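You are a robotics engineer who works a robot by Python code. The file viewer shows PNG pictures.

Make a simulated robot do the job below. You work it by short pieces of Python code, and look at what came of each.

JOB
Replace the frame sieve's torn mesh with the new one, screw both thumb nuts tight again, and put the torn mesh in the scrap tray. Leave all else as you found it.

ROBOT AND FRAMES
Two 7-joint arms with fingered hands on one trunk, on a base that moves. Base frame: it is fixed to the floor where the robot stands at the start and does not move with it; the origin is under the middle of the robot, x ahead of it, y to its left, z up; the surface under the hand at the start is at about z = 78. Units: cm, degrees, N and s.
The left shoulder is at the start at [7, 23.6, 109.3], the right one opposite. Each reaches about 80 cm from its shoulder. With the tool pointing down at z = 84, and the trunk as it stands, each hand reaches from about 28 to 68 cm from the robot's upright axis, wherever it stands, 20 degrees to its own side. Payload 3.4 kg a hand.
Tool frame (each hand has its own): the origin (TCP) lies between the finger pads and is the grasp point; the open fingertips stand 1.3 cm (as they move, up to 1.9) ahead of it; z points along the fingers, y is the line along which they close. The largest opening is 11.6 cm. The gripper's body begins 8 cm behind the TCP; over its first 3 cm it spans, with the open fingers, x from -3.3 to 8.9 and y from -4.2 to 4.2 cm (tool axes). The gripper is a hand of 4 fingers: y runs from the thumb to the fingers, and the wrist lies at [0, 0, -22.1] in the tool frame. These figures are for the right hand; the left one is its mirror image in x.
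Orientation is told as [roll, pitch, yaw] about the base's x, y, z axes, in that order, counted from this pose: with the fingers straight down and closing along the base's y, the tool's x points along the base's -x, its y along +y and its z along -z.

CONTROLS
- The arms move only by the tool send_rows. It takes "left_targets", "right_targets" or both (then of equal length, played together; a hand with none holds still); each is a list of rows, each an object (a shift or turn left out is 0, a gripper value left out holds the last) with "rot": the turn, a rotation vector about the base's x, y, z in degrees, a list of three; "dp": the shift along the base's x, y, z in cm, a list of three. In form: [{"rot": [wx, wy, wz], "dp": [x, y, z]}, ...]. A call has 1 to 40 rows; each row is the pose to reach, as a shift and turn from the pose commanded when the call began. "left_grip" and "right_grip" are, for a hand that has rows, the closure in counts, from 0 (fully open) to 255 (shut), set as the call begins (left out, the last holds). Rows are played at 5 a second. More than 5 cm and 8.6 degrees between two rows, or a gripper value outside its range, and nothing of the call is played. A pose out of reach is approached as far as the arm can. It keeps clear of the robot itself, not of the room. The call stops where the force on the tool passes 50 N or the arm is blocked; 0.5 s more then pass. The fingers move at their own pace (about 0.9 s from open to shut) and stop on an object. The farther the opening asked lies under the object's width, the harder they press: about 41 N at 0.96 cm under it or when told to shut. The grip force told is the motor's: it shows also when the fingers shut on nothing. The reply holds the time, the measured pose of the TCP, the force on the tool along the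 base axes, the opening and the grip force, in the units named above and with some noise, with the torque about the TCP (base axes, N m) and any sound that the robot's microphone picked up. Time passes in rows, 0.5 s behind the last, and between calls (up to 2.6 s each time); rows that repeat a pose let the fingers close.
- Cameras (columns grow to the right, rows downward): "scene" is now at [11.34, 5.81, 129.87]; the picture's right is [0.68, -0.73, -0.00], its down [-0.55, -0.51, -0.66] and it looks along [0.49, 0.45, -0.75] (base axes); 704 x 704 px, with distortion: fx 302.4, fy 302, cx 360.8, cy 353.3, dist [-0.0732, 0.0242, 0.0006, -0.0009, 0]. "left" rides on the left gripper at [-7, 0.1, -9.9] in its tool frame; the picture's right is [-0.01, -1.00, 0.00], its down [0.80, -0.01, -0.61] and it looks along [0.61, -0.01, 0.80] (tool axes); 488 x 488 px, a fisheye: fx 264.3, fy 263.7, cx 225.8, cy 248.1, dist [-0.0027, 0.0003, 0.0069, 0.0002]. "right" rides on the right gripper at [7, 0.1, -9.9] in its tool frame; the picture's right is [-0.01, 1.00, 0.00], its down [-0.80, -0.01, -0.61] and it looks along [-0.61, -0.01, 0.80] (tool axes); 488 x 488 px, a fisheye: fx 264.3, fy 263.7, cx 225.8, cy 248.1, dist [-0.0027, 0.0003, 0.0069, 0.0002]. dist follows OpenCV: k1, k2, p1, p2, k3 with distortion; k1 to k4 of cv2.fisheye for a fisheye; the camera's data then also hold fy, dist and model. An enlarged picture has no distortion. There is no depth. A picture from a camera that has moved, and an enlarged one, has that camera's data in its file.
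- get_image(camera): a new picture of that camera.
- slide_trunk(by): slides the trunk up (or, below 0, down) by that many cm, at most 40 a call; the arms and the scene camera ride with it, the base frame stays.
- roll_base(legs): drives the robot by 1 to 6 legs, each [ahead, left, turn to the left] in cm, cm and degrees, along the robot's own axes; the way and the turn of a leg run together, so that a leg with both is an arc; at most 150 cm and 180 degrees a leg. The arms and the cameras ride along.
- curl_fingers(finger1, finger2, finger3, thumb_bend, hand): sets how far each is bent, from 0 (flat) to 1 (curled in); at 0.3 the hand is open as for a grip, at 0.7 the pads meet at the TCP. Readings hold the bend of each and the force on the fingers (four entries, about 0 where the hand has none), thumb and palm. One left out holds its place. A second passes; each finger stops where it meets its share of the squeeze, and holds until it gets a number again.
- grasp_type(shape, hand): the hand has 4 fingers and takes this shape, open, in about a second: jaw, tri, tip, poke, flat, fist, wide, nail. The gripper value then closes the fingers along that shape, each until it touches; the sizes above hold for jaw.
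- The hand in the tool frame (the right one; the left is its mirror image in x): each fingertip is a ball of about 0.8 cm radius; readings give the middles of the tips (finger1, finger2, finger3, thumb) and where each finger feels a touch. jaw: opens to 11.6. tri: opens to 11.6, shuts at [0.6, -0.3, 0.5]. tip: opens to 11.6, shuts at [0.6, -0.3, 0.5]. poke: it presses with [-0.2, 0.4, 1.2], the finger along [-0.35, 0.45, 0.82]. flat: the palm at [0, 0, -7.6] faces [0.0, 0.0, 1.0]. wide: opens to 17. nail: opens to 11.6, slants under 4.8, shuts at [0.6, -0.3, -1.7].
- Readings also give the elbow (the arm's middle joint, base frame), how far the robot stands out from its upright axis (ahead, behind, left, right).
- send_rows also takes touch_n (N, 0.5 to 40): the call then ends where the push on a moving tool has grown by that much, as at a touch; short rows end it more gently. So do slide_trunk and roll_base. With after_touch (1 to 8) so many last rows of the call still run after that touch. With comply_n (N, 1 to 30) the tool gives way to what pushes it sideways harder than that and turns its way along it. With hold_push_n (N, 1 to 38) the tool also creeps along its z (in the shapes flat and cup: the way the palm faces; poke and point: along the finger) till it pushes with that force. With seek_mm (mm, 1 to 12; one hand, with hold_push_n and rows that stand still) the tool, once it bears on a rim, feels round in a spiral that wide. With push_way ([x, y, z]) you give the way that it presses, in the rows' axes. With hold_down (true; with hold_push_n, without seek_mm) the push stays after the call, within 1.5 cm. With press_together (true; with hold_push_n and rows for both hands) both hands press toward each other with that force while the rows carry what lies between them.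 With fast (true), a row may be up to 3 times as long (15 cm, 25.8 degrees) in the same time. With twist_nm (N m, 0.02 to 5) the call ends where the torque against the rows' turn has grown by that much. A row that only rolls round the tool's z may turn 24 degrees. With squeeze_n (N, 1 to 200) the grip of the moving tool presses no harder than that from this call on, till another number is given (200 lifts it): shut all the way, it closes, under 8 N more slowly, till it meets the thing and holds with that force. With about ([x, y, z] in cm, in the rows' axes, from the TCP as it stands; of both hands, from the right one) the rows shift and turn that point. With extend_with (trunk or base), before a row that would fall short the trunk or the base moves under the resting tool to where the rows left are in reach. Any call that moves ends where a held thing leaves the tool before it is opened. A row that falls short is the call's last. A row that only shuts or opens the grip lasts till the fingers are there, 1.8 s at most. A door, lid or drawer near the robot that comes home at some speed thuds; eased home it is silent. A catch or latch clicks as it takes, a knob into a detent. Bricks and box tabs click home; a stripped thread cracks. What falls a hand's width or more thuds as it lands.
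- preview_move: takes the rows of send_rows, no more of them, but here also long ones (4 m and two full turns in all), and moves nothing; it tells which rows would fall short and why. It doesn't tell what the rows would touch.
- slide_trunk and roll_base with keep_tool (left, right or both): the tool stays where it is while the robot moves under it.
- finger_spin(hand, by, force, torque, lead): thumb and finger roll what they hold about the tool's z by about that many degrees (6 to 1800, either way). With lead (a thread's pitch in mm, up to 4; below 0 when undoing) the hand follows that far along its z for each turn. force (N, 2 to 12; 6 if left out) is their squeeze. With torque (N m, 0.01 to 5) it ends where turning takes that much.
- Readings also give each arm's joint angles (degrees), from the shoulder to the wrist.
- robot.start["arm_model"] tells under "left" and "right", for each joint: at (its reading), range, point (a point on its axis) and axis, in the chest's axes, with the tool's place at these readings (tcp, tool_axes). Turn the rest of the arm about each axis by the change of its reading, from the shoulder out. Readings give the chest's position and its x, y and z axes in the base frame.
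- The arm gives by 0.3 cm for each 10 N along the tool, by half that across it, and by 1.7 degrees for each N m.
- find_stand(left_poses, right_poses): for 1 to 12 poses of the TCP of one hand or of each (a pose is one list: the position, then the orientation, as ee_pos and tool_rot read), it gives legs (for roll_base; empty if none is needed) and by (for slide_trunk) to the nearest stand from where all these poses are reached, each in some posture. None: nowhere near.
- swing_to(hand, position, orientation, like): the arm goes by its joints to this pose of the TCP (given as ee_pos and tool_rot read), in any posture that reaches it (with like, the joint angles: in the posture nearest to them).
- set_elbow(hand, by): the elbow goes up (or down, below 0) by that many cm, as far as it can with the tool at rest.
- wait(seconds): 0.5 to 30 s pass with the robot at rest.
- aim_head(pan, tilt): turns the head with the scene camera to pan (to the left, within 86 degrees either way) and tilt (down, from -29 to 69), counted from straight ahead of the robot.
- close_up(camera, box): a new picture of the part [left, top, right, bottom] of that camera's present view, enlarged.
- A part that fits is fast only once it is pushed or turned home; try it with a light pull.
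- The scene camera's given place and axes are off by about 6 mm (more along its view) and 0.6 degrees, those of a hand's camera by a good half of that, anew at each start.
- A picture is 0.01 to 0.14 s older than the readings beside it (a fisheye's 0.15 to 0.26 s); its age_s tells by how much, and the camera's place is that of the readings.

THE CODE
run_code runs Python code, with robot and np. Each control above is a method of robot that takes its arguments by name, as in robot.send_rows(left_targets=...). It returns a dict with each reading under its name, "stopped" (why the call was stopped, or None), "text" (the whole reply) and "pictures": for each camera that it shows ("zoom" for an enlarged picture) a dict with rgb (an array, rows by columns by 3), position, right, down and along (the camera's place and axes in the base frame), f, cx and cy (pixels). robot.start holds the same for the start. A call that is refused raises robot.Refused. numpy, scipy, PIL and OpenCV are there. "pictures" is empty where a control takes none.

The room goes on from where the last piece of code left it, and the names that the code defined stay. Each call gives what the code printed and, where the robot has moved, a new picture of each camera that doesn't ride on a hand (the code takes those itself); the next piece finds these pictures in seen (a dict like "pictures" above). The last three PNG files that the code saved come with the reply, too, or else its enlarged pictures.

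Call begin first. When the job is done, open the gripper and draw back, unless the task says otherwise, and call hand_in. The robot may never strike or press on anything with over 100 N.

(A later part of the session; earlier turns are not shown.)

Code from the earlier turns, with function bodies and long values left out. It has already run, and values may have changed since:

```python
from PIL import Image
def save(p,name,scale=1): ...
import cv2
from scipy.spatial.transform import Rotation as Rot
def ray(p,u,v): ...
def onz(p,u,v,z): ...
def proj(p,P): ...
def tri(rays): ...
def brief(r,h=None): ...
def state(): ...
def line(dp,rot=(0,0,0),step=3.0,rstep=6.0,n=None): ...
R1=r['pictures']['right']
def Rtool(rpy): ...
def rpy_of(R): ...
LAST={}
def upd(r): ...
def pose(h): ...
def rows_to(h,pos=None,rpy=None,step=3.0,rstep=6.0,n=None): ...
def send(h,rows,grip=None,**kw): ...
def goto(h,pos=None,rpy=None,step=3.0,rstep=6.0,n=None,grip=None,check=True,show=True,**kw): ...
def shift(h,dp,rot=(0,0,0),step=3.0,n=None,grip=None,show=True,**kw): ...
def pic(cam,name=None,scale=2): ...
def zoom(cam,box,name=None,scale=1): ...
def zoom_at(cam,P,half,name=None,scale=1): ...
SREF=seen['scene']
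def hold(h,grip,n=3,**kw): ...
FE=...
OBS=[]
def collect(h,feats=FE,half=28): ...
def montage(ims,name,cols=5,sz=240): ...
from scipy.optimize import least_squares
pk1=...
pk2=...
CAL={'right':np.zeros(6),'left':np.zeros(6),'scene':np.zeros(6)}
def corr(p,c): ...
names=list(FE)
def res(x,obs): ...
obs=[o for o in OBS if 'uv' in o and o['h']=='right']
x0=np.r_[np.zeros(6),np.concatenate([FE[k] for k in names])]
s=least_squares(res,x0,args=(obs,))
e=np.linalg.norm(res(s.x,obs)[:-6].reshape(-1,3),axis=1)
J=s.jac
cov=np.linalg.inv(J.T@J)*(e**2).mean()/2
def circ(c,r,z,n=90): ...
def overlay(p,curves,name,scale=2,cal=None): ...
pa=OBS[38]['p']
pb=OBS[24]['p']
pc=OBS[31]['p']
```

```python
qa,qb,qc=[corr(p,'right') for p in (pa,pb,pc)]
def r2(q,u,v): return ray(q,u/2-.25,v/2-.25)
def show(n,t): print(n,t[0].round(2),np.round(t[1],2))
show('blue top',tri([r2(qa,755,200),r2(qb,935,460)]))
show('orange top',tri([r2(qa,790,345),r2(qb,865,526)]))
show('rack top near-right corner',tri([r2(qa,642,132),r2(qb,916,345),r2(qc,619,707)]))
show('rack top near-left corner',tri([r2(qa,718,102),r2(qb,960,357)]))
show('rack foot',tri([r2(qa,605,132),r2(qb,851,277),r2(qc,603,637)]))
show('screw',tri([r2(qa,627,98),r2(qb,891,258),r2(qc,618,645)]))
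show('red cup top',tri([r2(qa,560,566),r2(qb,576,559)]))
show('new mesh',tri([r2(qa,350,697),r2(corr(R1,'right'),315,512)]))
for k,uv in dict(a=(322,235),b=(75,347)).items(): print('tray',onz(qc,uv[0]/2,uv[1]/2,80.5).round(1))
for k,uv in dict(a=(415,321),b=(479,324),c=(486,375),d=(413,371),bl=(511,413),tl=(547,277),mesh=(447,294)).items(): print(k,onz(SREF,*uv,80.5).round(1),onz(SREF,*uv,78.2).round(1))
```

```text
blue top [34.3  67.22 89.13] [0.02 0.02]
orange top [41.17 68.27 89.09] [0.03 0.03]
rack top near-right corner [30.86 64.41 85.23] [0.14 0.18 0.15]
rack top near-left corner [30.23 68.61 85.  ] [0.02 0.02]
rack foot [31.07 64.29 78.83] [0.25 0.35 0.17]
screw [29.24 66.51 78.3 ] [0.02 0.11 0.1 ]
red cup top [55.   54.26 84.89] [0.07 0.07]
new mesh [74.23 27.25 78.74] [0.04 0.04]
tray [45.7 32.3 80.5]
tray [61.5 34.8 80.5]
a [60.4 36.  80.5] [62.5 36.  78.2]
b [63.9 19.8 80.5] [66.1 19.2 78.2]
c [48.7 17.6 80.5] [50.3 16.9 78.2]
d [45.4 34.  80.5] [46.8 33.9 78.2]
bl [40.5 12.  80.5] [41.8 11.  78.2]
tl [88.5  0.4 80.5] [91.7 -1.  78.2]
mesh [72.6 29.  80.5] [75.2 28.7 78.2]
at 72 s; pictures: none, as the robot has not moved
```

```python
def tips(h,r=None):
    r=r or LAST
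    p=np.array(r[h+'_ee_pos']);R=Rtool(r[h+'_tool_rot']);return p+np.array(r[h+'_fingertips'])@R.T
def settle(h,pos,rpy,tol=0.06,**kw):
    # small correction moves until the measured pose agrees
    for k in range(3):
        p,R=meanpose(h)
        dp=np.array(pos)-p; rv=Rot.from_matrix(Rtool(rpy)@R.T).as_rotvec(degrees=True)
        if np.linalg.norm(dp)<tol and np.linalg.norm(rv)<0.25: break
        send(h,[dict(dp=dp.tolist(),rot=rv.tolist())]*2,**kw)
    return p
def meanpose(h,n=3):
    ps=[];Rs=[]
    for i in range(n):
        upd(robot.wait(seconds=0.5)); p,R=pose(h); ps.append(p);Rs.append(R)
    return np.mean(ps,0),Rot.from_matrix(np.array(Rs)).mean().as_matrix()
goto('right',[37,29,95],[0,0,10])
upd(robot.grasp_type(shape='tip',hand='right'))
goto('right',[37,29,82],[0,0,10],grip=200)
for i in range(4):
    upd(robot.wait(seconds=0.5)); print(LAST['right_ee_pos'],LAST['right_tool_rot'],LAST['right_mean force'],LAST['right_wrist_torque'])
r=shift('right',[0,0,-3.5],step=0.1,touch_n=2.5)
print(r['text'])
print(tips('right').round(2))
```

```text
stopped=None t=74.6
right: pos=[37.0, 28.8, 94.9] rot=[0.0, 0.2, 10.0] F=[0.7, -0.6, 0.3] T=[0.0, 0.04, 0.01] w=11.58 gf=0.1 ff=[0.0, 0.0, 0.0, 0.1, 0.1, 0.1] J=[85.9, 42.3, -90.2, 116.0, 86.0, -88.6, -16.2]
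stopped=None t=77.2
right: pos=[36.84, 28.97, 81.99] rot=[-0.1, -0.1, 10.0] F=[-0.2, -0.2, -0.1] T=[-0.01, -0.04, -0.02] w=2.55 gf=0.1 ff=[0.0, 0.0, 0.1, 0.0, 0.0, 0.0] J=[73.4, 38.4, -99.4, 107.6, 71.0, -75.7, -17.1]
[36.86, 28.96, 82.02] [-0.1, -0.2, 10.0] [-0.57, 0.28, 0.33] [-0.01, 0.0, -0.02]
[36.86, 28.96, 82.02] [-0.1, -0.2, 9.9] [0.06, 0.03, -0.15] [0.01, 0.01, 0.02]
[36.86, 28.96, 82.02] [-0.1, -0.2, 9.9] [0.28, 0.1, -0.17] [-0.03, 0.02, -0.01]
[36.86, 28.96, 82.02] [-0.1, -0.2, 9.9] [-0.25, 0.22, 0.0] [-0.02, 0.0, -0.02]
stopped=stopped in row 30 (right hand): the force on the tool changed by as much as was asked; the commanded pose now lies on the row's line, as far along as the tool got t=85.7
right: pos=[36.88, 29.03, 79.39] rot=[-0.1, -0.2, 10.0] F=[0.5, 0.5, 1.3] T=[0.0, -0.03, -0.04] w=2.53 gf=0.1 ff=[0.1, 1.1, 0.1, 0.0, 0.0, 0.1] J=[70.7, 37.3, -100.6, 104.9, 68.4, -73.1, -17.5]
clock: 85.7
left_ee_pos: [23.91, 76.96, 106.76]
left_tool_rot: [0.0, 0.1, 10.2]
left_ft_force: [0.1, -0.8, -1.3]
left_wrist_torque: [-0.01, 0.02, 0.0]
left_width: 11.61
left_finger_force: 0.0
left_shape: jaw
left_bend: [0.3, 0.3, 0.3, 0.3]
left_finger forces: [0.0, 0.0, 0.1, 0.0, 0.1, 0.1]
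left_fingertips: [[-1.84, 6.61, 0.45], [1.89, 6.54, 0.47], [1.91, -6.6, 0.49], [-1.92, -6.59, 0.48]]
left_joint angles: [-0.2, 89.8, 18.2, 120.5, -80.8, 105.5, -58.2]
left_elbow: [-4.22, 84.9, 120.79]
right_ee_pos: [36.88, 29.03, 79.39]
right_tool_rot: [-0.1, -0.2, 10.0]
right_ft_force: [0.5, 0.5, 1.3]
right_wrist_torque: [0.0, -0.03, -0.04]
right_width: 2.53
right_finger_force: 0.1
right_shape: tip
right_bend: [0.61, 0.61, 0.62, 0.61]
right_finger forces: [0.1, 1.1, 0.1, 0.0, 0.0, 0.1]
right_fingertips: [[1.92, 2.12, 0.42], [-1.95, 2.0, 0.48], [-1.88, -2.04, 0.52], [1.92, -2.08, 0.45]]
right_touch: [-, [-1.82, 2.18, 1.44], -, -]
right_joint angles: [70.7, 37.3, -100.6, 104.9, 68.4, -73.1, -17.5]
right_elbow: [30.31, 0.81, 111.49]
right joints allow a turn about the tool's z of: [240.0, -160.0]
trunk travel left (down, up): [-70.3, 23.7]
robot x, y, heading: [-5.62, 32.9, 10.2]
stands out: [45.8, 26.3, 57.4, 44.4]
chest position: [-4.7, 33.16, 119.63]
chest axes: [[0.9843, 0.1763, -0.002], [-0.1763, 0.9843, -0.0009], [0.0018, 0.0013, 1.0]]
head pan, tilt: [5.1, 55.0]
stopped in row 30 (right hand): the force on the tool changed by as much as was asked; the commanded pose now lies on the row's line, as far along as the tool got
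[[34.62 30.78 78.96]
 [38.45 31.34 78.91]
 [39.09 27.35 78.88]
 [35.35 26.65 78.94]]
at 86 s; pictures: scene
```

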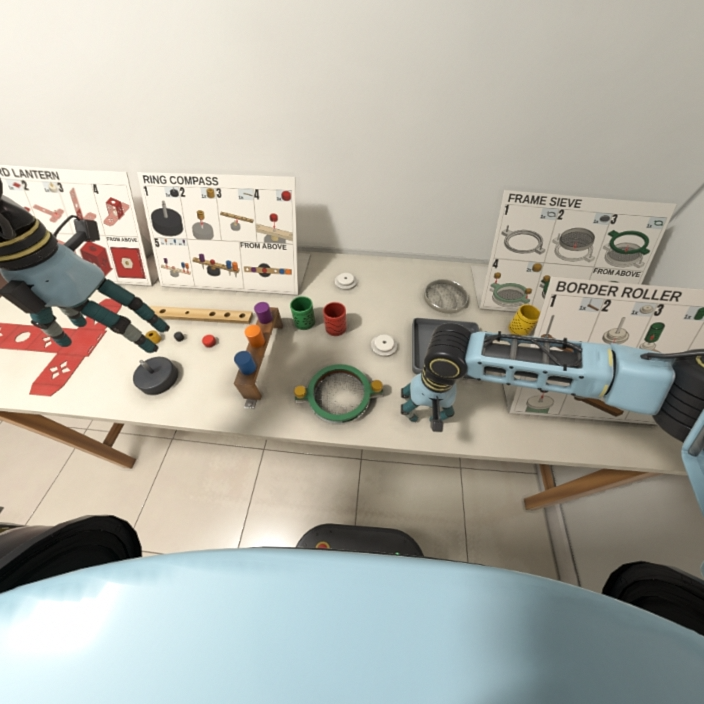

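```python
PX={'right':1.9,'left':-1.9}
def tcp_for(h,P,yaw,z):
    R=Rtool([0,0,yaw]); t=np.array([P[0],P[1],z])-R@np.array([PX[h],0,0]); return t
def pinch(h):
    p,R=pose(h); return p+R@np.array([PX[h],0,0.45])
def settle(h,pos,rpy,tol=0.08,**kw):
    for k in range(2):
        p,R=pose(h)
        dp=np.array(pos)-p; rv=Rot.from_matrix(Rtool(rpy)@R.T).as_rotvec(degrees=True)
        if np.linalg.norm(dp)<tol and np.linalg.norm(rv)<0.35: break
        send(h,[dict(dp=dp.tolist(),rot=rv.tolist())]*2,**kw)
    brief(LAST,h)
shift('right',[0,0,9],show=False)
YS=19.7
t=tcp_for('right',FE['nR'],YS-90,88)
goto('right',t,[0,0,YS-90],rstep=8)
t=tcp_for('right',FE['nR'],YS-90,85)
goto('right',t,[0,0,YS-90],step=1.5,grip=180); settle('right',t,[0,0,YS-90])
p=pic('right','r.png')
z=zoom_at('right',FE['nR'],70)
P=FE['nR']; overlay(z,[circ(P,1.1,P[2]),circ(P,1.2,P[2]-1.4)]+[t[None] for t in tips('right')],'o0.png',cal='right')
zoom_at('scene',FE['nR']+[0,0,2],59,'z1.png')
print(pinch('right'))
```

```text
stopped=None t=89.6
right: pos=[39.58, 38.31, 88.01] rot=[0.3, 0.1, -70.4] F=[-0.5, 0.5, 0.3] T=[-0.04, 0.0, -0.01] w=2.53 gf=0.1 ff=[0.0, 0.1, 0.0, 0.0, 0.0, 0.0] J=[74.5, 21.3, -88.2, 93.5, 75.0, -86.7, 62.8]
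stopped=None t=90.6
right: pos=[39.83, 38.21, 84.95] rot=[-0.4, 0.0, -70.4] F=[-0.2, -0.4, 0.1] T=[-0.02, 0.03, -0.01] w=3.38 gf=0.0 ff=[0.1, 0.1, 0.0, 0.0, 0.1, 0.0] J=[71.7, 20.2, -89.7, 90.1, 73.0, -84.1, 61.2]
stopped=None t=91.7
right: pos=[39.75, 38.28, 84.92] rot=[-0.1, 0.0, -69.7] F=[-0.4, -0.4, 0.1] T=[-0.01, 0.02, 0.01] w=3.38 gf=0.1 ff=[0.1, 0.0, 0.0, 0.1, 0.0, 0.1] J=[72.2, 20.2, -90.9, 90.3, 73.0, -83.1, 61.2]
[39.09008565 40.06171649 84.47000069]
at 92 s; pictures: scene, r.png, o0.png, z1.png
```

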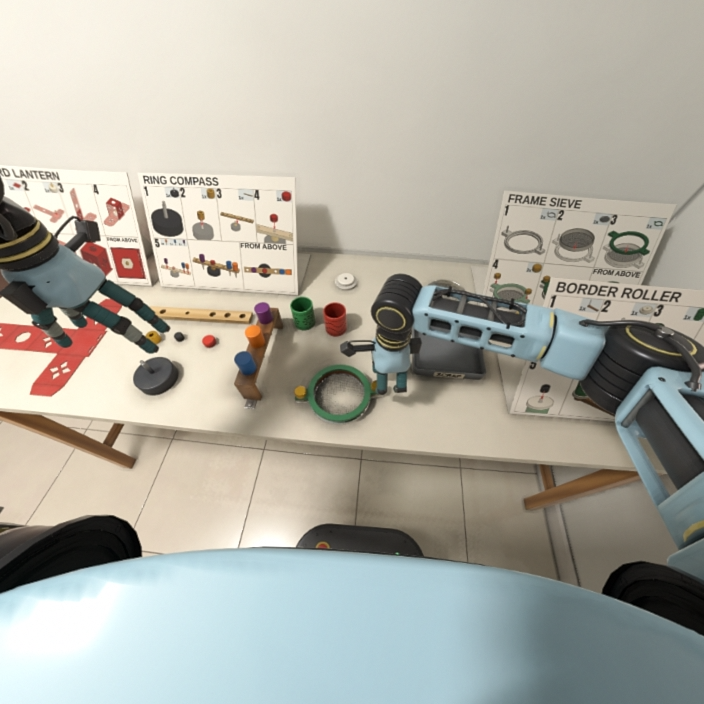

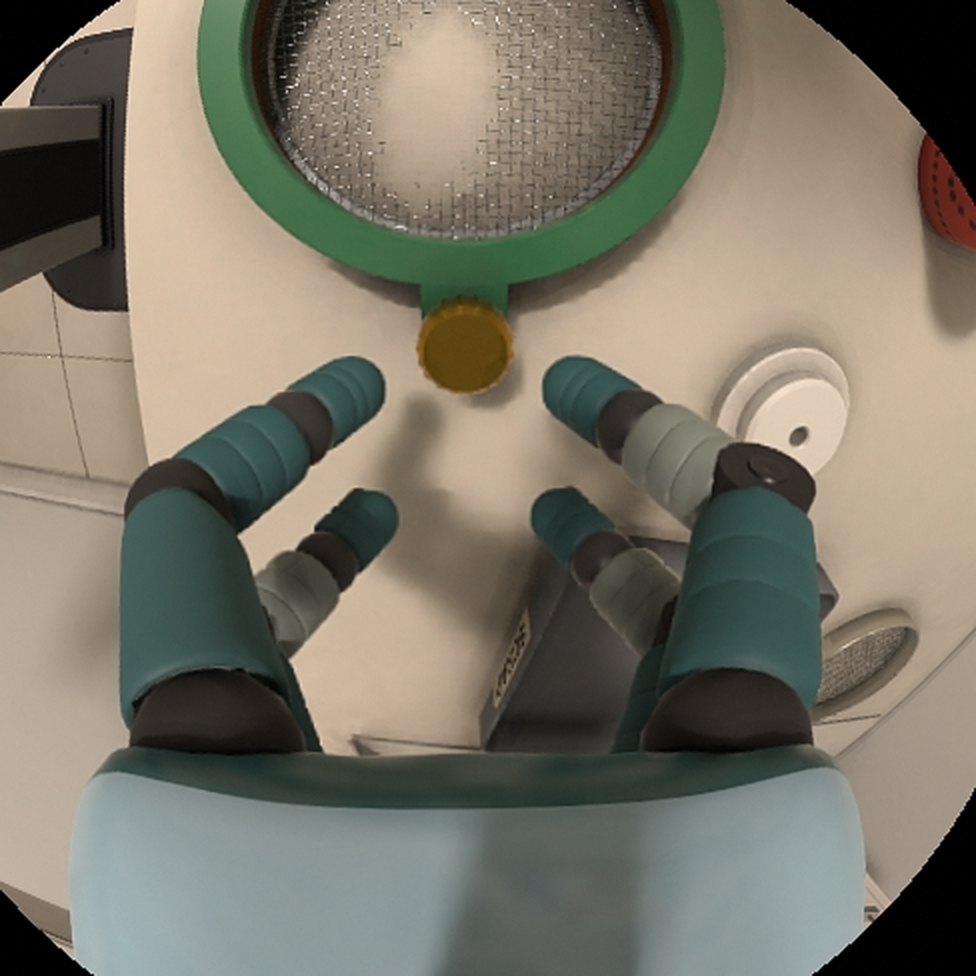

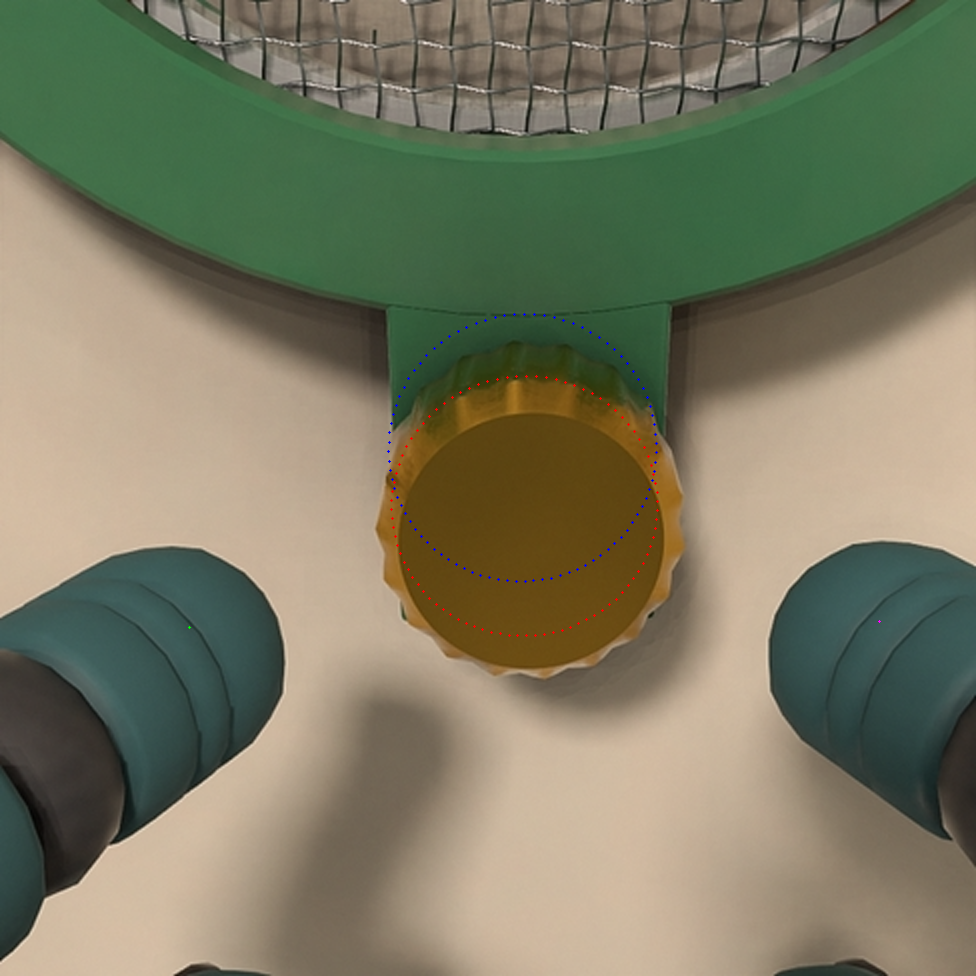

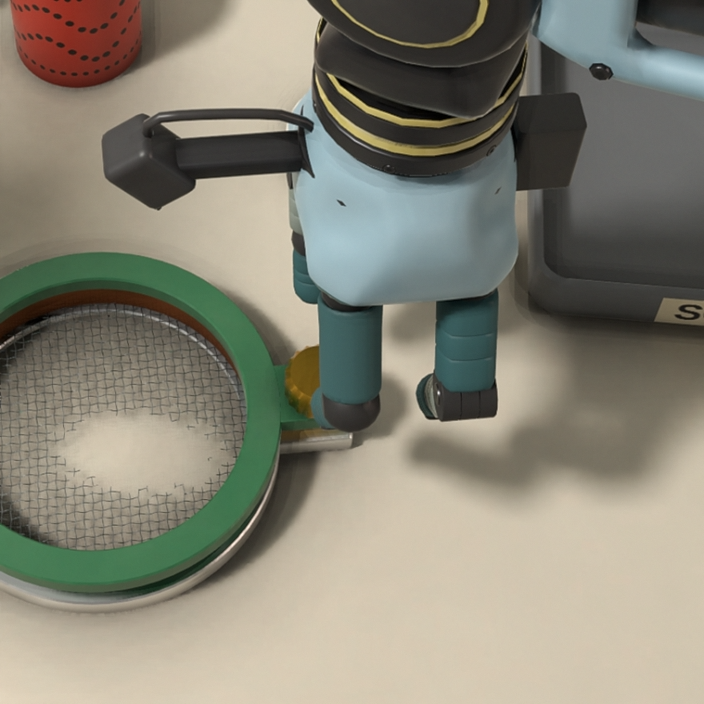

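```python
def rectify(q,c,z,half=2.0,res=0.01):
    n=int(2*half/res); g=(np.arange(n)-n/2+.5)*res
    X,Y=np.meshgrid(g,g)   # image right = -y, image down = -x
    P=np.stack([c[0]-Y.ravel(),c[1]-X.ravel(),np.full(n*n,z)],1)
    uv=proj(q,P).astype(np.float32)
    return cv2.remap(q['rgb'],uv[:,0].reshape(n,n),uv[:,1].reshape(n,n),cv2.INTER_CUBIC)
def fitcirc(q,c,z,r,search=0.45,res=0.01,rs=None):
    half=r+search+0.3
    im=rectify(q,c,z,half,res); n=im.shape[0]
    f=cv2.GaussianBlur(im.astype(np.float32),(0,0),1.2)
    gx=cv2.Sobel(f,cv2.CV_32F,1,0,ksize=3);gy=cv2.Sobel(f,cv2.CV_32F,0,1,ksize=3)
    t=np.linspace(0,2*np.pi,120,endpoint=False);ct,st=np.cos(t),np.sin(t)
    best=(-1,)
    s=int(search/res); offs=np.arange(-s,s+1)
    for rr in (rs if rs is not None else [r]):
        acc=np.zeros((len(offs),len(offs)))
        for a,b in zip(ct,st):
            x0=int(round(n/2-.5+rr/res*a));y0=int(round(n/2-.5+rr/res*b))
            sl=(slice(y0-s,y0+s+1),slice(x0-s,x0+s+1))
            rad=np.linalg.norm(gx[sl]*a+gy[sl]*b,axis=2); tan=np.linalg.norm(-gx[sl]*b+gy[sl]*a,axis=2)
            acc+=np.sqrt(np.clip(rad-tan,0,60))
        i,j=np.unravel_index(acc.argmax(),acc.shape)
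        if acc.max()>best[0]: best=(acc.max(),offs[j],offs[i],rr)
    _,dx,dy,rr=best
    C=np.array([c[0]-dy*res,c[1]-dx*res,z])
    vis=im.copy()
    for a,b in zip(ct[::2],st[::2]): cv2.circle(vis,(int(round(n/2-.5+dx+rr/res*a)),int(round(n/2-.5+dy+rr/res*b))),1,(255,0,0),-1)
    return C,rr,vis
ims=[]
def nutobs(h,k,half=50):
    z=zoom_at(h,FE[k],half); q=corr(z,h)
    C,rr,vis=fitcirc(q,FE[k],FE[k][2],1.1,rs=[1.06,1.08,1.1,1.12,1.14])
    o=dict(h=h,k=k,z=z,uv=proj(q,C)[0],tp=pose(h)[0],tR=pose(h)[1],close=True); OBS.append(o); ims.append(vis)
    print(k,C.round(2),rr,LAST[h+'_tool_rot']); return C
nutobs('right','nR')
for yw in [YS-45,YS,YS+45,YS+90]:
    goto('right',tcp_for('right',FE['nR'],yw,85),[0,0,yw],rstep=8,show=False); upd(robot.wait(seconds=0.5)); nutobs('right','nR')
montage(ims,'m.png',cols=3,sz=370)
```

```text
nR [39.2  39.77 82.19] 1.12 [-0.1, 0.0, -69.7]
nR [39.18 40.   82.19] 1.12 [-0.2, -0.3, -25.9]
nR [39.12 40.19 82.19] 1.12 [0.1, 0.5, 20.2]
nR [39.1  40.17 82.19] 1.12 [0.4, 0.0, 64.3]
nR [38.99 40.06 82.19] 1.1 [0.0, -0.1, 109.6]
at 100 s; pictures: scene, m.png
```

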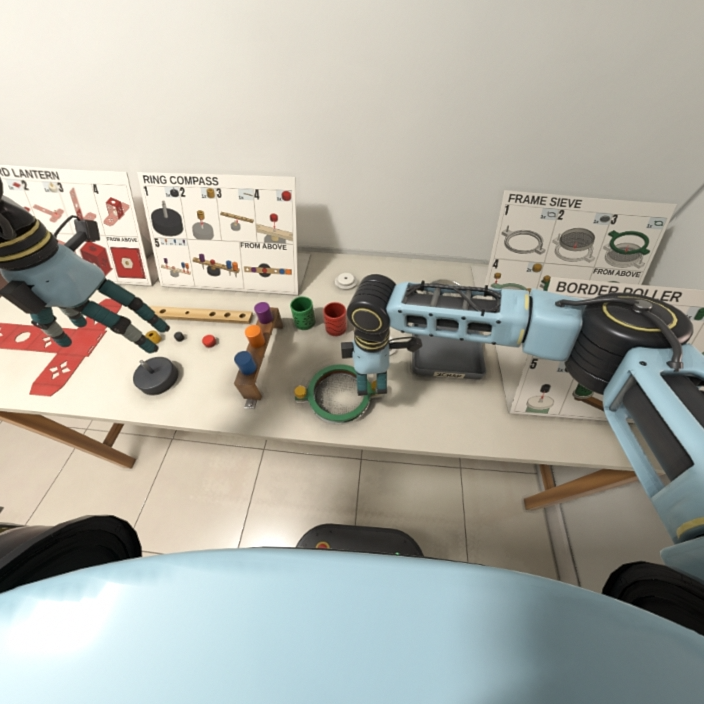

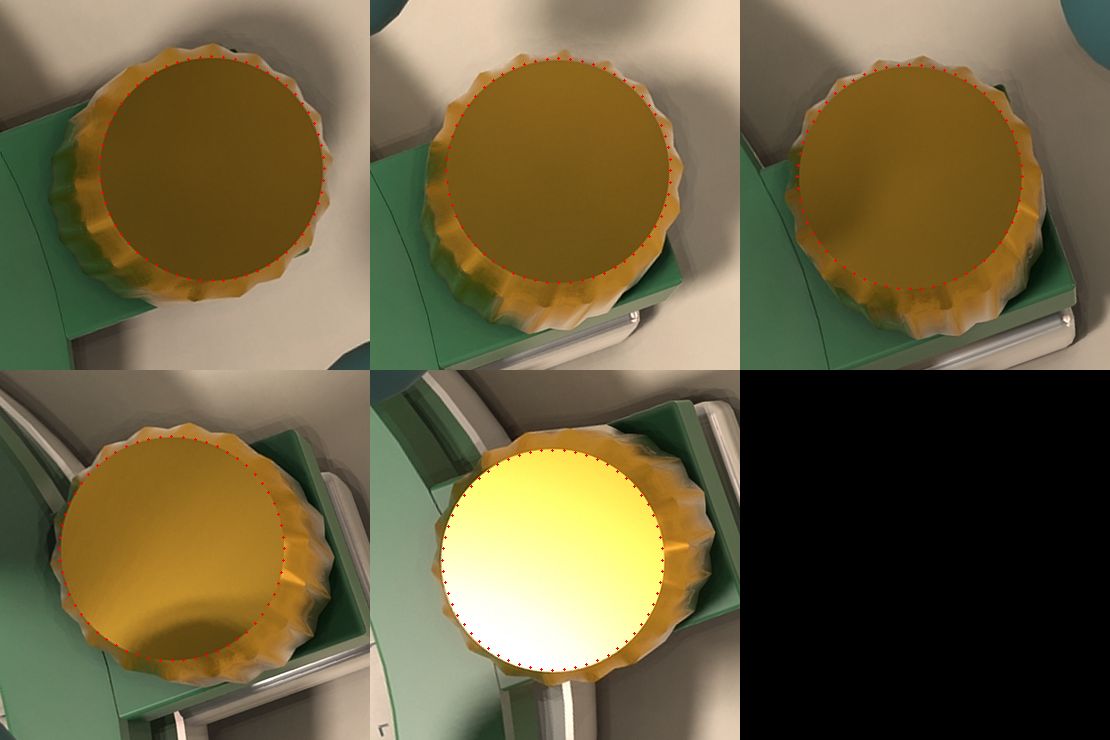

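```python
FE['nR'][:2]=[39.1,39.97]
t=tcp_for('right',FE['nR'],YS,84.5)
goto('right',t,[0,0,YS],rstep=8,grip=252,squeeze_n=8); settle('right',t,[0,0,YS])
print(LAST['right_fingertips'])
r=shift('right',[0,0,-1.6],step=0.06,touch_n=2.5)
print(r.get('right_touch'),r['right_fingertips']); print(tips('right').round(2))
r=upd(robot.wait(seconds=1)); print(r.get('right_touch'),r['right_mean force'],r['right_ee_pos'])
zoom_at('scene',FE['nR']+[0,0,2],59,'z1.png')
shift('right',[0,0,2],step=1)
```

```text
stopped=None t=103.0
right: pos=[40.83, 40.51, 84.39] rot=[-0.3, 0.1, 20.2] F=[-0.5, 0.4, -0.4] T=[0.03, 0.0, 0.0] w=0.01 gf=8.0 ff=[0.0, 0.0, 0.1, 0.0, 0.0, 0.0] J=[76.5, 14.3, -96.1, 82.3, 77.8, -79.2, -30.3]
stopped=None t=104.1
right: pos=[40.92, 40.64, 84.52] rot=[0.1, 0.1, 19.7] F=[1.1, 0.2, 0.4] T=[-0.01, -0.01, -0.02] w=0.01 gf=7.4 ff=[0.0, 0.0, 0.0, 0.0, 0.1, 0.1] J=[76.4, 14.3, -95.8, 82.3, 78.0, -79.2, -29.9]
[[1.94, 0.74, 0.51], [-1.91, 0.47, 0.53], [-1.91, -0.7, 0.45], [1.84, -0.48, 0.34]]
stopped=stopped in row 21 (right hand): the force on the tool changed by as much as was asked; the commanded pose now lies on the row's line, as far along as the tool got t=108.8
right: pos=[40.83, 40.68, 83.54] rot=[0.1, 0.1, 19.7] F=[-0.1, 0.4, -0.8] T=[0.0, -0.03, -0.03] w=0.01 gf=8.3 ff=[0.1, 0.0, 0.0, 0.0, 0.1, 0.0] J=[75.4, 14.0, -96.2, 81.4, 77.2, -78.3, -30.2]
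None [[1.98, 0.71, 0.37], [-1.91, 0.47, 0.53], [-1.91, -0.7, 0.45], [1.84, -0.48, 0.34]]
[[38.73 40.68 83.17]
 [42.47 41.77 83.01]
 [42.86 40.67 83.09]
 [39.26 39.61 83.2 ]]
None [-0.12, 0.15, 0.66] [40.83, 40.67, 83.51]
stopped=None t=110.6
right: pos=[40.92, 40.54, 85.54] rot=[0.1, 0.1, 19.7] F=[0.7, 0.6, -0.9] T=[0.02, -0.02, 0.01] w=0.01 gf=8.1 ff=[0.0, 0.1, 0.1, 0.0, 0.1, 0.0] J=[77.0, 14.8, -94.8, 83.1, 78.4, -80.4, -29.8]
at 111 s; pictures: scene, z1.png
```

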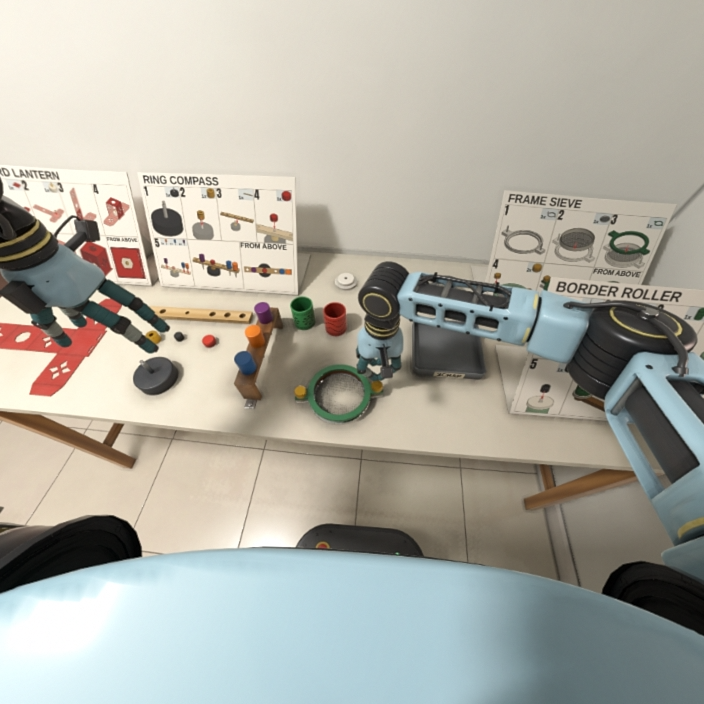

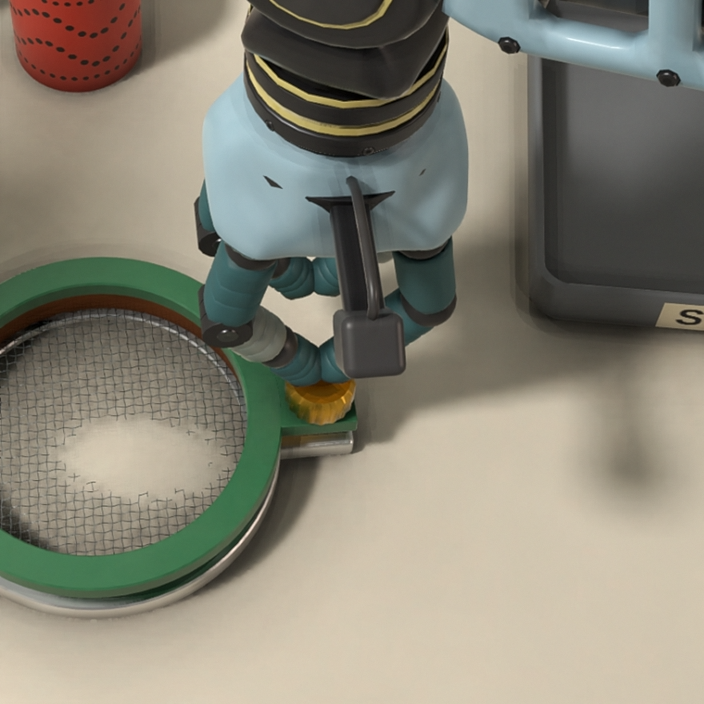

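```python
shift('right',[0,0,-1.4],step=1,show=False)
r=shift('right',[0,0,-1.2],step=0.06,touch_n=4.5)
print(r.get('right_touch'),r['right_fingertips']); print(tips('right').round(2))
r=upd(robot.wait(seconds=1)); print(r.get('right_touch'),r['right_mean force'],r['right_ee_pos'])
shift('right',[0,0,3],step=1)
```

```text
stopped=stopped in row 15 (right hand): the force on the tool changed by as much as was asked; the commanded pose now lies on the row's line, as far along as the tool got t=114.9
right: pos=[40.82, 40.72, 83.49] rot=[0.1, 0.1, 19.8] F=[-0.2, -0.1, 2.3] T=[-0.01, 0.01, 0.01] w=0.01 gf=7.7 ff=[0.0, 0.1, 0.1, 0.0, 0.1, 0.0] J=[74.9, 14.0, -95.7, 81.3, 76.8, -78.6, -30.3]
None [[1.84, 0.59, 0.45], [-1.91, 0.47, 0.53], [-1.91, -0.7, 0.45], [1.84, -0.48, 0.34]]
[[38.89 40.65 83.04]
 [42.46 41.81 82.96]
 [42.85 40.71 83.04]
 [39.25 39.65 83.15]]
None [0.05, 0.31, 1.84] [40.82, 40.72, 83.49]
stopped=None t=116.9
right: pos=[40.74, 40.69, 86.55] rot=[0.0, 0.1, 19.8] F=[-0.4, -0.3, 0.2] T=[-0.01, 0.01, -0.03] w=0.01 gf=8.5 ff=[0.0, 0.0, 0.0, 0.0, 0.0, 0.0] J=[77.3, 15.2, -93.5, 84.3, 78.5, -81.9, -29.3]
at 117 s; pictures: scene
```

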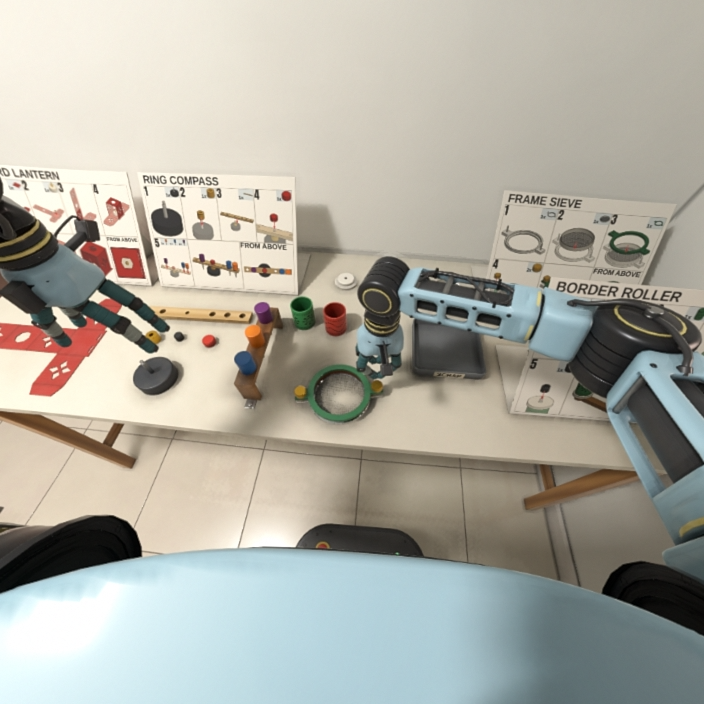

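```python
def res2(x,obs):
    out=[]
    for o in obs:
        q=corr(o['z'],x[:6]); P=x[6+3*names.index(o['k']):][:3]
        oo,d=ray(q,*o['uv']); out+=list(np.cross(P-oo,d)*(1.5 if o.get('close') else 1))
    return np.array(out+list(x[:3]*0.2)+list(x[3:6]*0.2)+[3*(x[14]-82.12),3*(x[17]-82.12)])
obs=[o for o in OBS if 'uv' in o and o['h']=='right']
x0=np.r_[CAL['right'],np.concatenate([FE[k] for k in names])]
s=least_squares(res2,x0,args=(obs,))
print(s.x[:6].round(3)); 
for i,k in enumerate(names): print(k,s.x[6+3*i:9+3*i].round(2)); FE[k]=s.x[6+3*i:9+3*i].copy()
e=np.linalg.norm(res2(s.x,obs)[:-8].reshape(-1,3),axis=1); print(e.round(2), np.sqrt((e**2).mean()))
CAL['right']=s.x[:6].copy()
goto('right',[38,24,97],[0,0,10],grip=150)
upd(robot.grasp_type(shape='tip',hand='left'))
n0=len(OBS)
for ps,rp in [([36,56,102],[0,0,10]),([38,52,97],[0,0,10]),([38,50,96],[0,0,70]),([38,48,96],[0,0,130]),([40,50,96],[0,0,190])]:
    try:
        goto('left',ps,rp,rstep=8,show=False); collect('left'); print(LAST['left_ee_pos'],LAST['left_tool_rot'],LAST['left_joint angles'],len(OBS))
    except RuntimeError as e: print(ps,rp,e)
ims=[]
for i,o in enumerate(OBS):
    if i<n0: continue
    im=o['z']['rgb'].copy(); cv2.putText(im,f"{i}{o['k']}",(5,40),0,1.4,(255,0,0),3); ims.append(im)
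montage(ims,'m.png',sz=244)
```

```text
[-0.272  0.052 -0.107 -0.244 -0.282 -0.017]
w1 [52.38 40.96 79.93]
w2 [72.29 56.58 80.27]
nR [39.05 40.01 82.12]
nL [33.43 55.62 82.13]
[0.07 0.06 0.2  0.12 0.08 0.07 0.08 0.05 0.1  0.07 0.11 0.11 0.1  0.05
 0.03 0.02 0.04 0.22 0.13 0.15 0.11 0.1  0.08 0.02 0.07 0.03 0.12 0.04
 0.1  0.02 0.1  0.05 0.07 0.2  0.02 0.22 0.02 0.13 0.09 0.07] 0.10262586259013835
stopped=None t=118.9
right: pos=[38.09, 24.08, 96.88] rot=[0.4, 0.0, 9.7] F=[0.1, 0.7, -0.6] T=[0.02, -0.02, -0.02] w=4.78 gf=0.0 ff=[0.0, 0.0, 0.0, 0.0, 0.1, 0.1] J=[85.6, 52.0, -86.2, 119.0, 87.8, -91.3, -22.7]
[36.07, 55.86, 102.05] [0.1, 0.1, 10.2] [-48.9, 144.3, 49.7, 108.8, -61.7, 69.1, -34.1] 47
PREVIEW: left hand would fall short: row 3 (row 3: joint 1, 2 at its end (1 is at the shoulder); short by 0.5 cm and 0.0 degrees; another posture of the arm reaches the last pose; with extend_with the robot looks for a place from which the rows are in reach)
left fingertips at the last pose, as now bent (base frame): [[38.6, 58.8, 96.5], [34.8, 58.2, 96.5], [37.1, 45.2, 96.5], [40.8, 45.8, 96.5]]
[38, 52, 97] [0, 0, 10] not in reach
PREVIEW: left hand would fall short: row 6, 7, 8 (row 6: joint 1, 2 at its end (1 is at the shoulder); short by 0.6 cm and 4.0 degrees; another posture of the arm reaches the last pose; with extend_with the robot looks for a place from which the rows are in reach)
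left fingertips at the last pose, as now bent (base frame): [[32.3, 54.1, 95.5], [31.0, 50.5, 95.5], [43.3, 45.9, 95.5], [44.7, 49.5, 95.5]]
[38, 50, 96] [0, 0, 70] not in reach
PREVIEW: left hand would fall short: row 10, 11, 12, 13, 14, 15 (row 10: joint 1, 2 at its end (1 is at the shoulder); short by 0.9 cm and 8.0 degrees; another posture of the arm reaches the last pose; with extend_with the robot looks for a place from which the rows are in reach)
left fingertips at the last pose, as now bent (base frame): [[31.5, 45.3, 95.5], [34.0, 42.3, 95.5], [44.1, 50.8, 95.5], [41.7, 53.7, 95.5]]
[38, 48, 96] [0, 0, 130] not in reach
PREVIEW: left hand would fall short: row 14, 15, 16, 17, 18, 19, 20, 21, 22, 23 (row 14: joint 1, 2 at its end (1 is at the shoulder); short by 0.3 cm and 4.0 degrees; another posture of the arm reaches the last pose; with extend_with the robot looks for a place from which the rows are in reach)
left fingertips at the last pose, as now bent (base frame): [[39.1, 43.2, 95.5], [42.8, 43.8, 95.5], [40.6, 56.8, 95.5], [36.8, 56.2, 95.5]]
[40, 50, 96] [0, 0, 190] not in reach
at 123 s; pictures: scene, m.png
```

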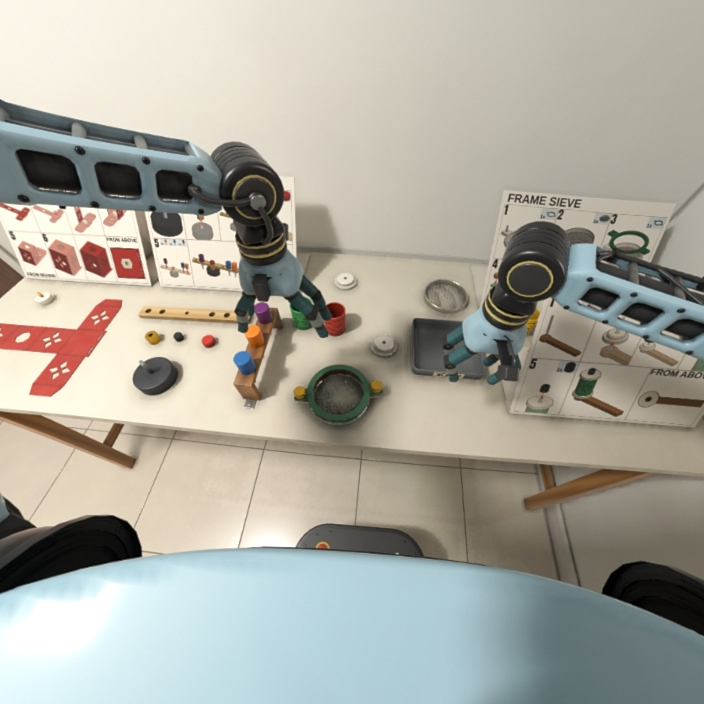

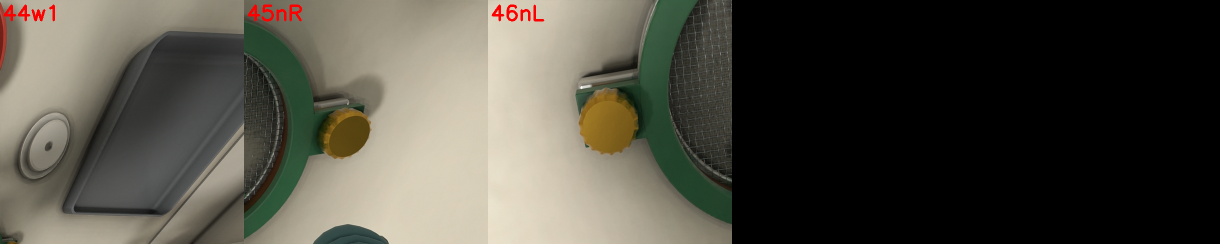

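```python
goto('left',[26,74,110],[0,0,10])
r=upd(robot.swing_to(hand='left',position=[31,64,108],orientation=[0,0,10],like=[88,55,-80,115,-85,95,-45])); brief(r,'left'); print(r['left_elbow'])
```

```text
stopped=None t=125.9
left: pos=[25.75, 74.28, 110.08] rot=[0.0, -0.2, 9.7] F=[0.7, 0.2, -0.1] T=[0.0, -0.02, 0.02] w=11.61 gf=0.1 ff=[0.1, 0.0, 0.0, 0.0, 0.0, 0.1] J=[-19.6, 101.1, 38.6, 118.4, -71.8, 100.7, -54.9]
stopped=None t=129.0
left: pos=[31.01, 64.01, 108.04] rot=[0.0, 0.3, 9.9] F=[0.7, 0.0, 0.8] T=[0.01, 0.0, -0.01] w=11.61 gf=0.0 ff=[0.1, 0.0, 0.0, 0.0, 0.0, 0.1] J=[92.9, 62.4, -73.5, 116.7, -79.8, 106.4, -34.2]
[8.62, 82.54, 121.04]
at 129 s; pictures: scene
```

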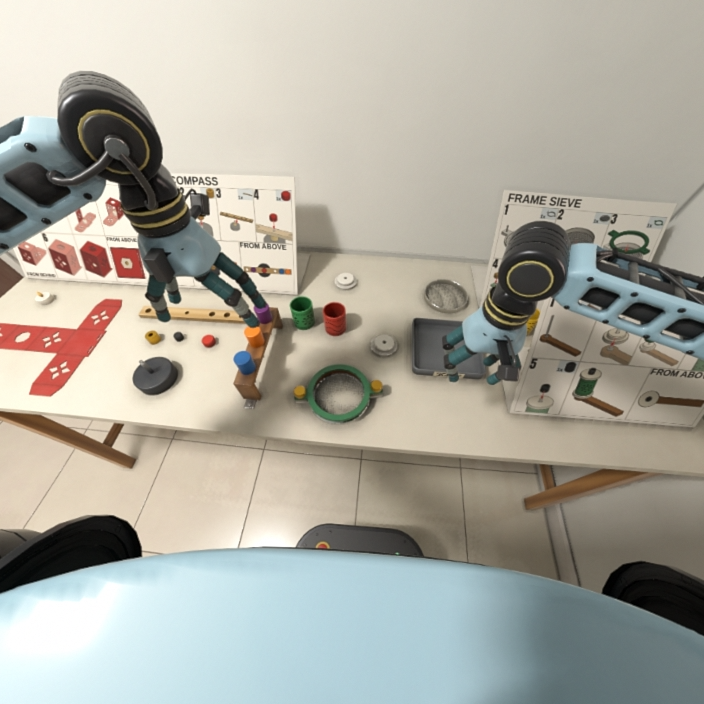

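```python
n1=len(OBS)
for ps,rp in [([38,52,97],[0,0,10]),([38,50,96],[0,0,70]),([38,48,96],[0,0,130]),([40,50,96],[0,0,170])]:
    try:
        goto('left',ps,rp,rstep=8,show=False); collect('left'); print(LAST['left_ee_pos'],LAST['left_tool_rot'],LAST['left_joint angles'],len(OBS))
    except RuntimeError as e: print(ps,rp,e)
ims=[]
for i,o in enumerate(OBS):
    if i<n0: continue
    im=o['z']['rgb'].copy(); cv2.putText(im,f"{i}{o['k']}",(5,40),0,1.4,(255,0,0),3); ims.append(im)
montage(ims,'m.png',sz=244)
```

```text
[38.05, 52.03, 97.14] [0.1, -0.2, 10.1] [83.3, 36.8, -82.6, 103.5, -94.8, 94.4, -24.0] 50
[38.01, 49.93, 95.82] [0.0, 0.1, 69.8] [81.2, 33.5, -82.8, 102.6, -96.9, 93.8, 38.1] 53
[37.95, 48.03, 96.1] [-0.1, -0.3, 130.0] [79.4, 29.7, -80.6, 101.3, -98.4, 96.0, 100.3] 57
[40.02, 49.94, 96.07] [-0.2, 0.1, 170.2] [79.1, 30.6, -79.7, 97.1, -99.1, 95.6, 135.2] 61
at 139 s; pictures: scene, m.png
```

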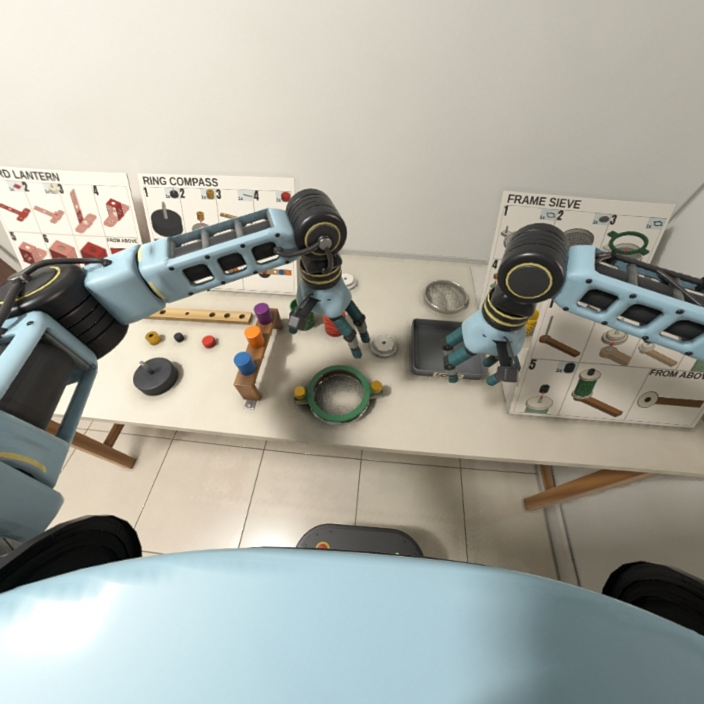

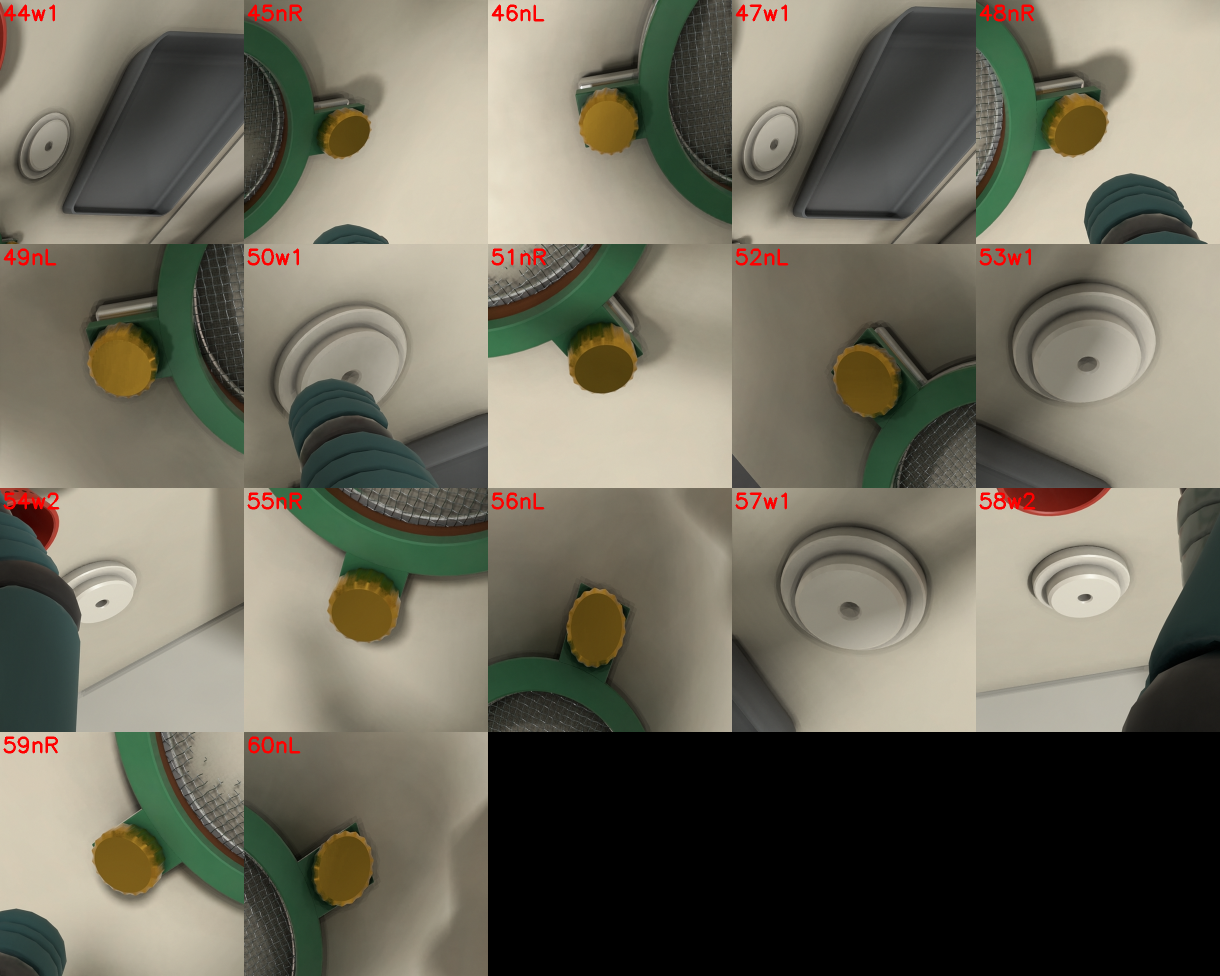

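```python
pk3={44:(48.5,146.5),45:(105.5,134),46:(118.5,126),47:(42,145),48:(103,129),49:(122,121),50:(108,132),51:(117,125),52:(133,137),53:(111,120),54:(102,115),55:(118,127),56:(107.5,139),57:(118,122),58:(109,109.5),59:(124,133),60:(101,137)}
for i,(u,v) in pk3.items(): OBS[i]['uv']=np.array([u,v])*2.
def fitcam(h):
    obs=[o for o in OBS if 'uv' in o and o['h']==h]
    def f(x):
        out=[]
        for o in obs:
            oo,d=ray(corr(o['z'],x),*o['uv']); out+=list(np.cross(FE[o['k']]-oo,d)*(1.5 if o.get('close') else 1))
        return np.array(out+list(x*0.2))
    s=least_squares(f,np.zeros(6)); CAL[h]=s.x.copy(); e=np.linalg.norm(f(s.x)[:-6].reshape(-1,3),axis=1); print(s.x.round(3),e.round(2))
fitcam('left')
ims=[]
goto('left',tcp_for('left',FE['nL'],YS+90,94),[0,0,YS+90],rstep=8,grip=180)
goto('left',tcp_for('left',FE['nL'],YS+90,86),[0,0,YS+90],step=1.5)
upd(robot.wait(seconds=0.5)); nutobs('left','nL')
p=pic('left','l.png')
zoom_at('scene',FE['nL']+[0,4,4],80,'z1.png')
```

```text
[ 0.209 -0.046  0.329 -0.155 -0.024  0.19 ] [0.09 0.15 0.08 0.08 0.14 0.21 0.2  0.23 0.23 0.06 0.09 0.07 0.15 0.13
 0.13 0.11 0.18]
stopped=None t=141.5
left: pos=[34.01, 54.0, 93.81] rot=[0.2, 0.1, 109.4] F=[0.5, 0.6, -0.3] T=[0.01, -0.05, 0.0] w=3.24 gf=0.0 ff=[0.0, 0.0, 0.1, 0.0, 0.1, 0.0] J=[76.7, 44.9, -82.3, 113.8, -99.2, 92.1, 77.4]
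stopped=None t=143.3
left: pos=[34.03, 53.75, 85.95] rot=[0.1, 0.0, 109.9] F=[0.0, -0.7, 0.3] T=[0.03, -0.02, 0.03] w=3.38 gf=0.1 ff=[0.0, 0.1, 0.0, 0.0, 0.0, 0.0] J=[69.3, 42.9, -87.5, 109.3, -108.3, 84.2, 76.9]
nL [33.43 55.5  82.13] 1.1 [-0.1, 0.0, 110.0]
at 144 s; pictures: scene, l.png, z1.png
```

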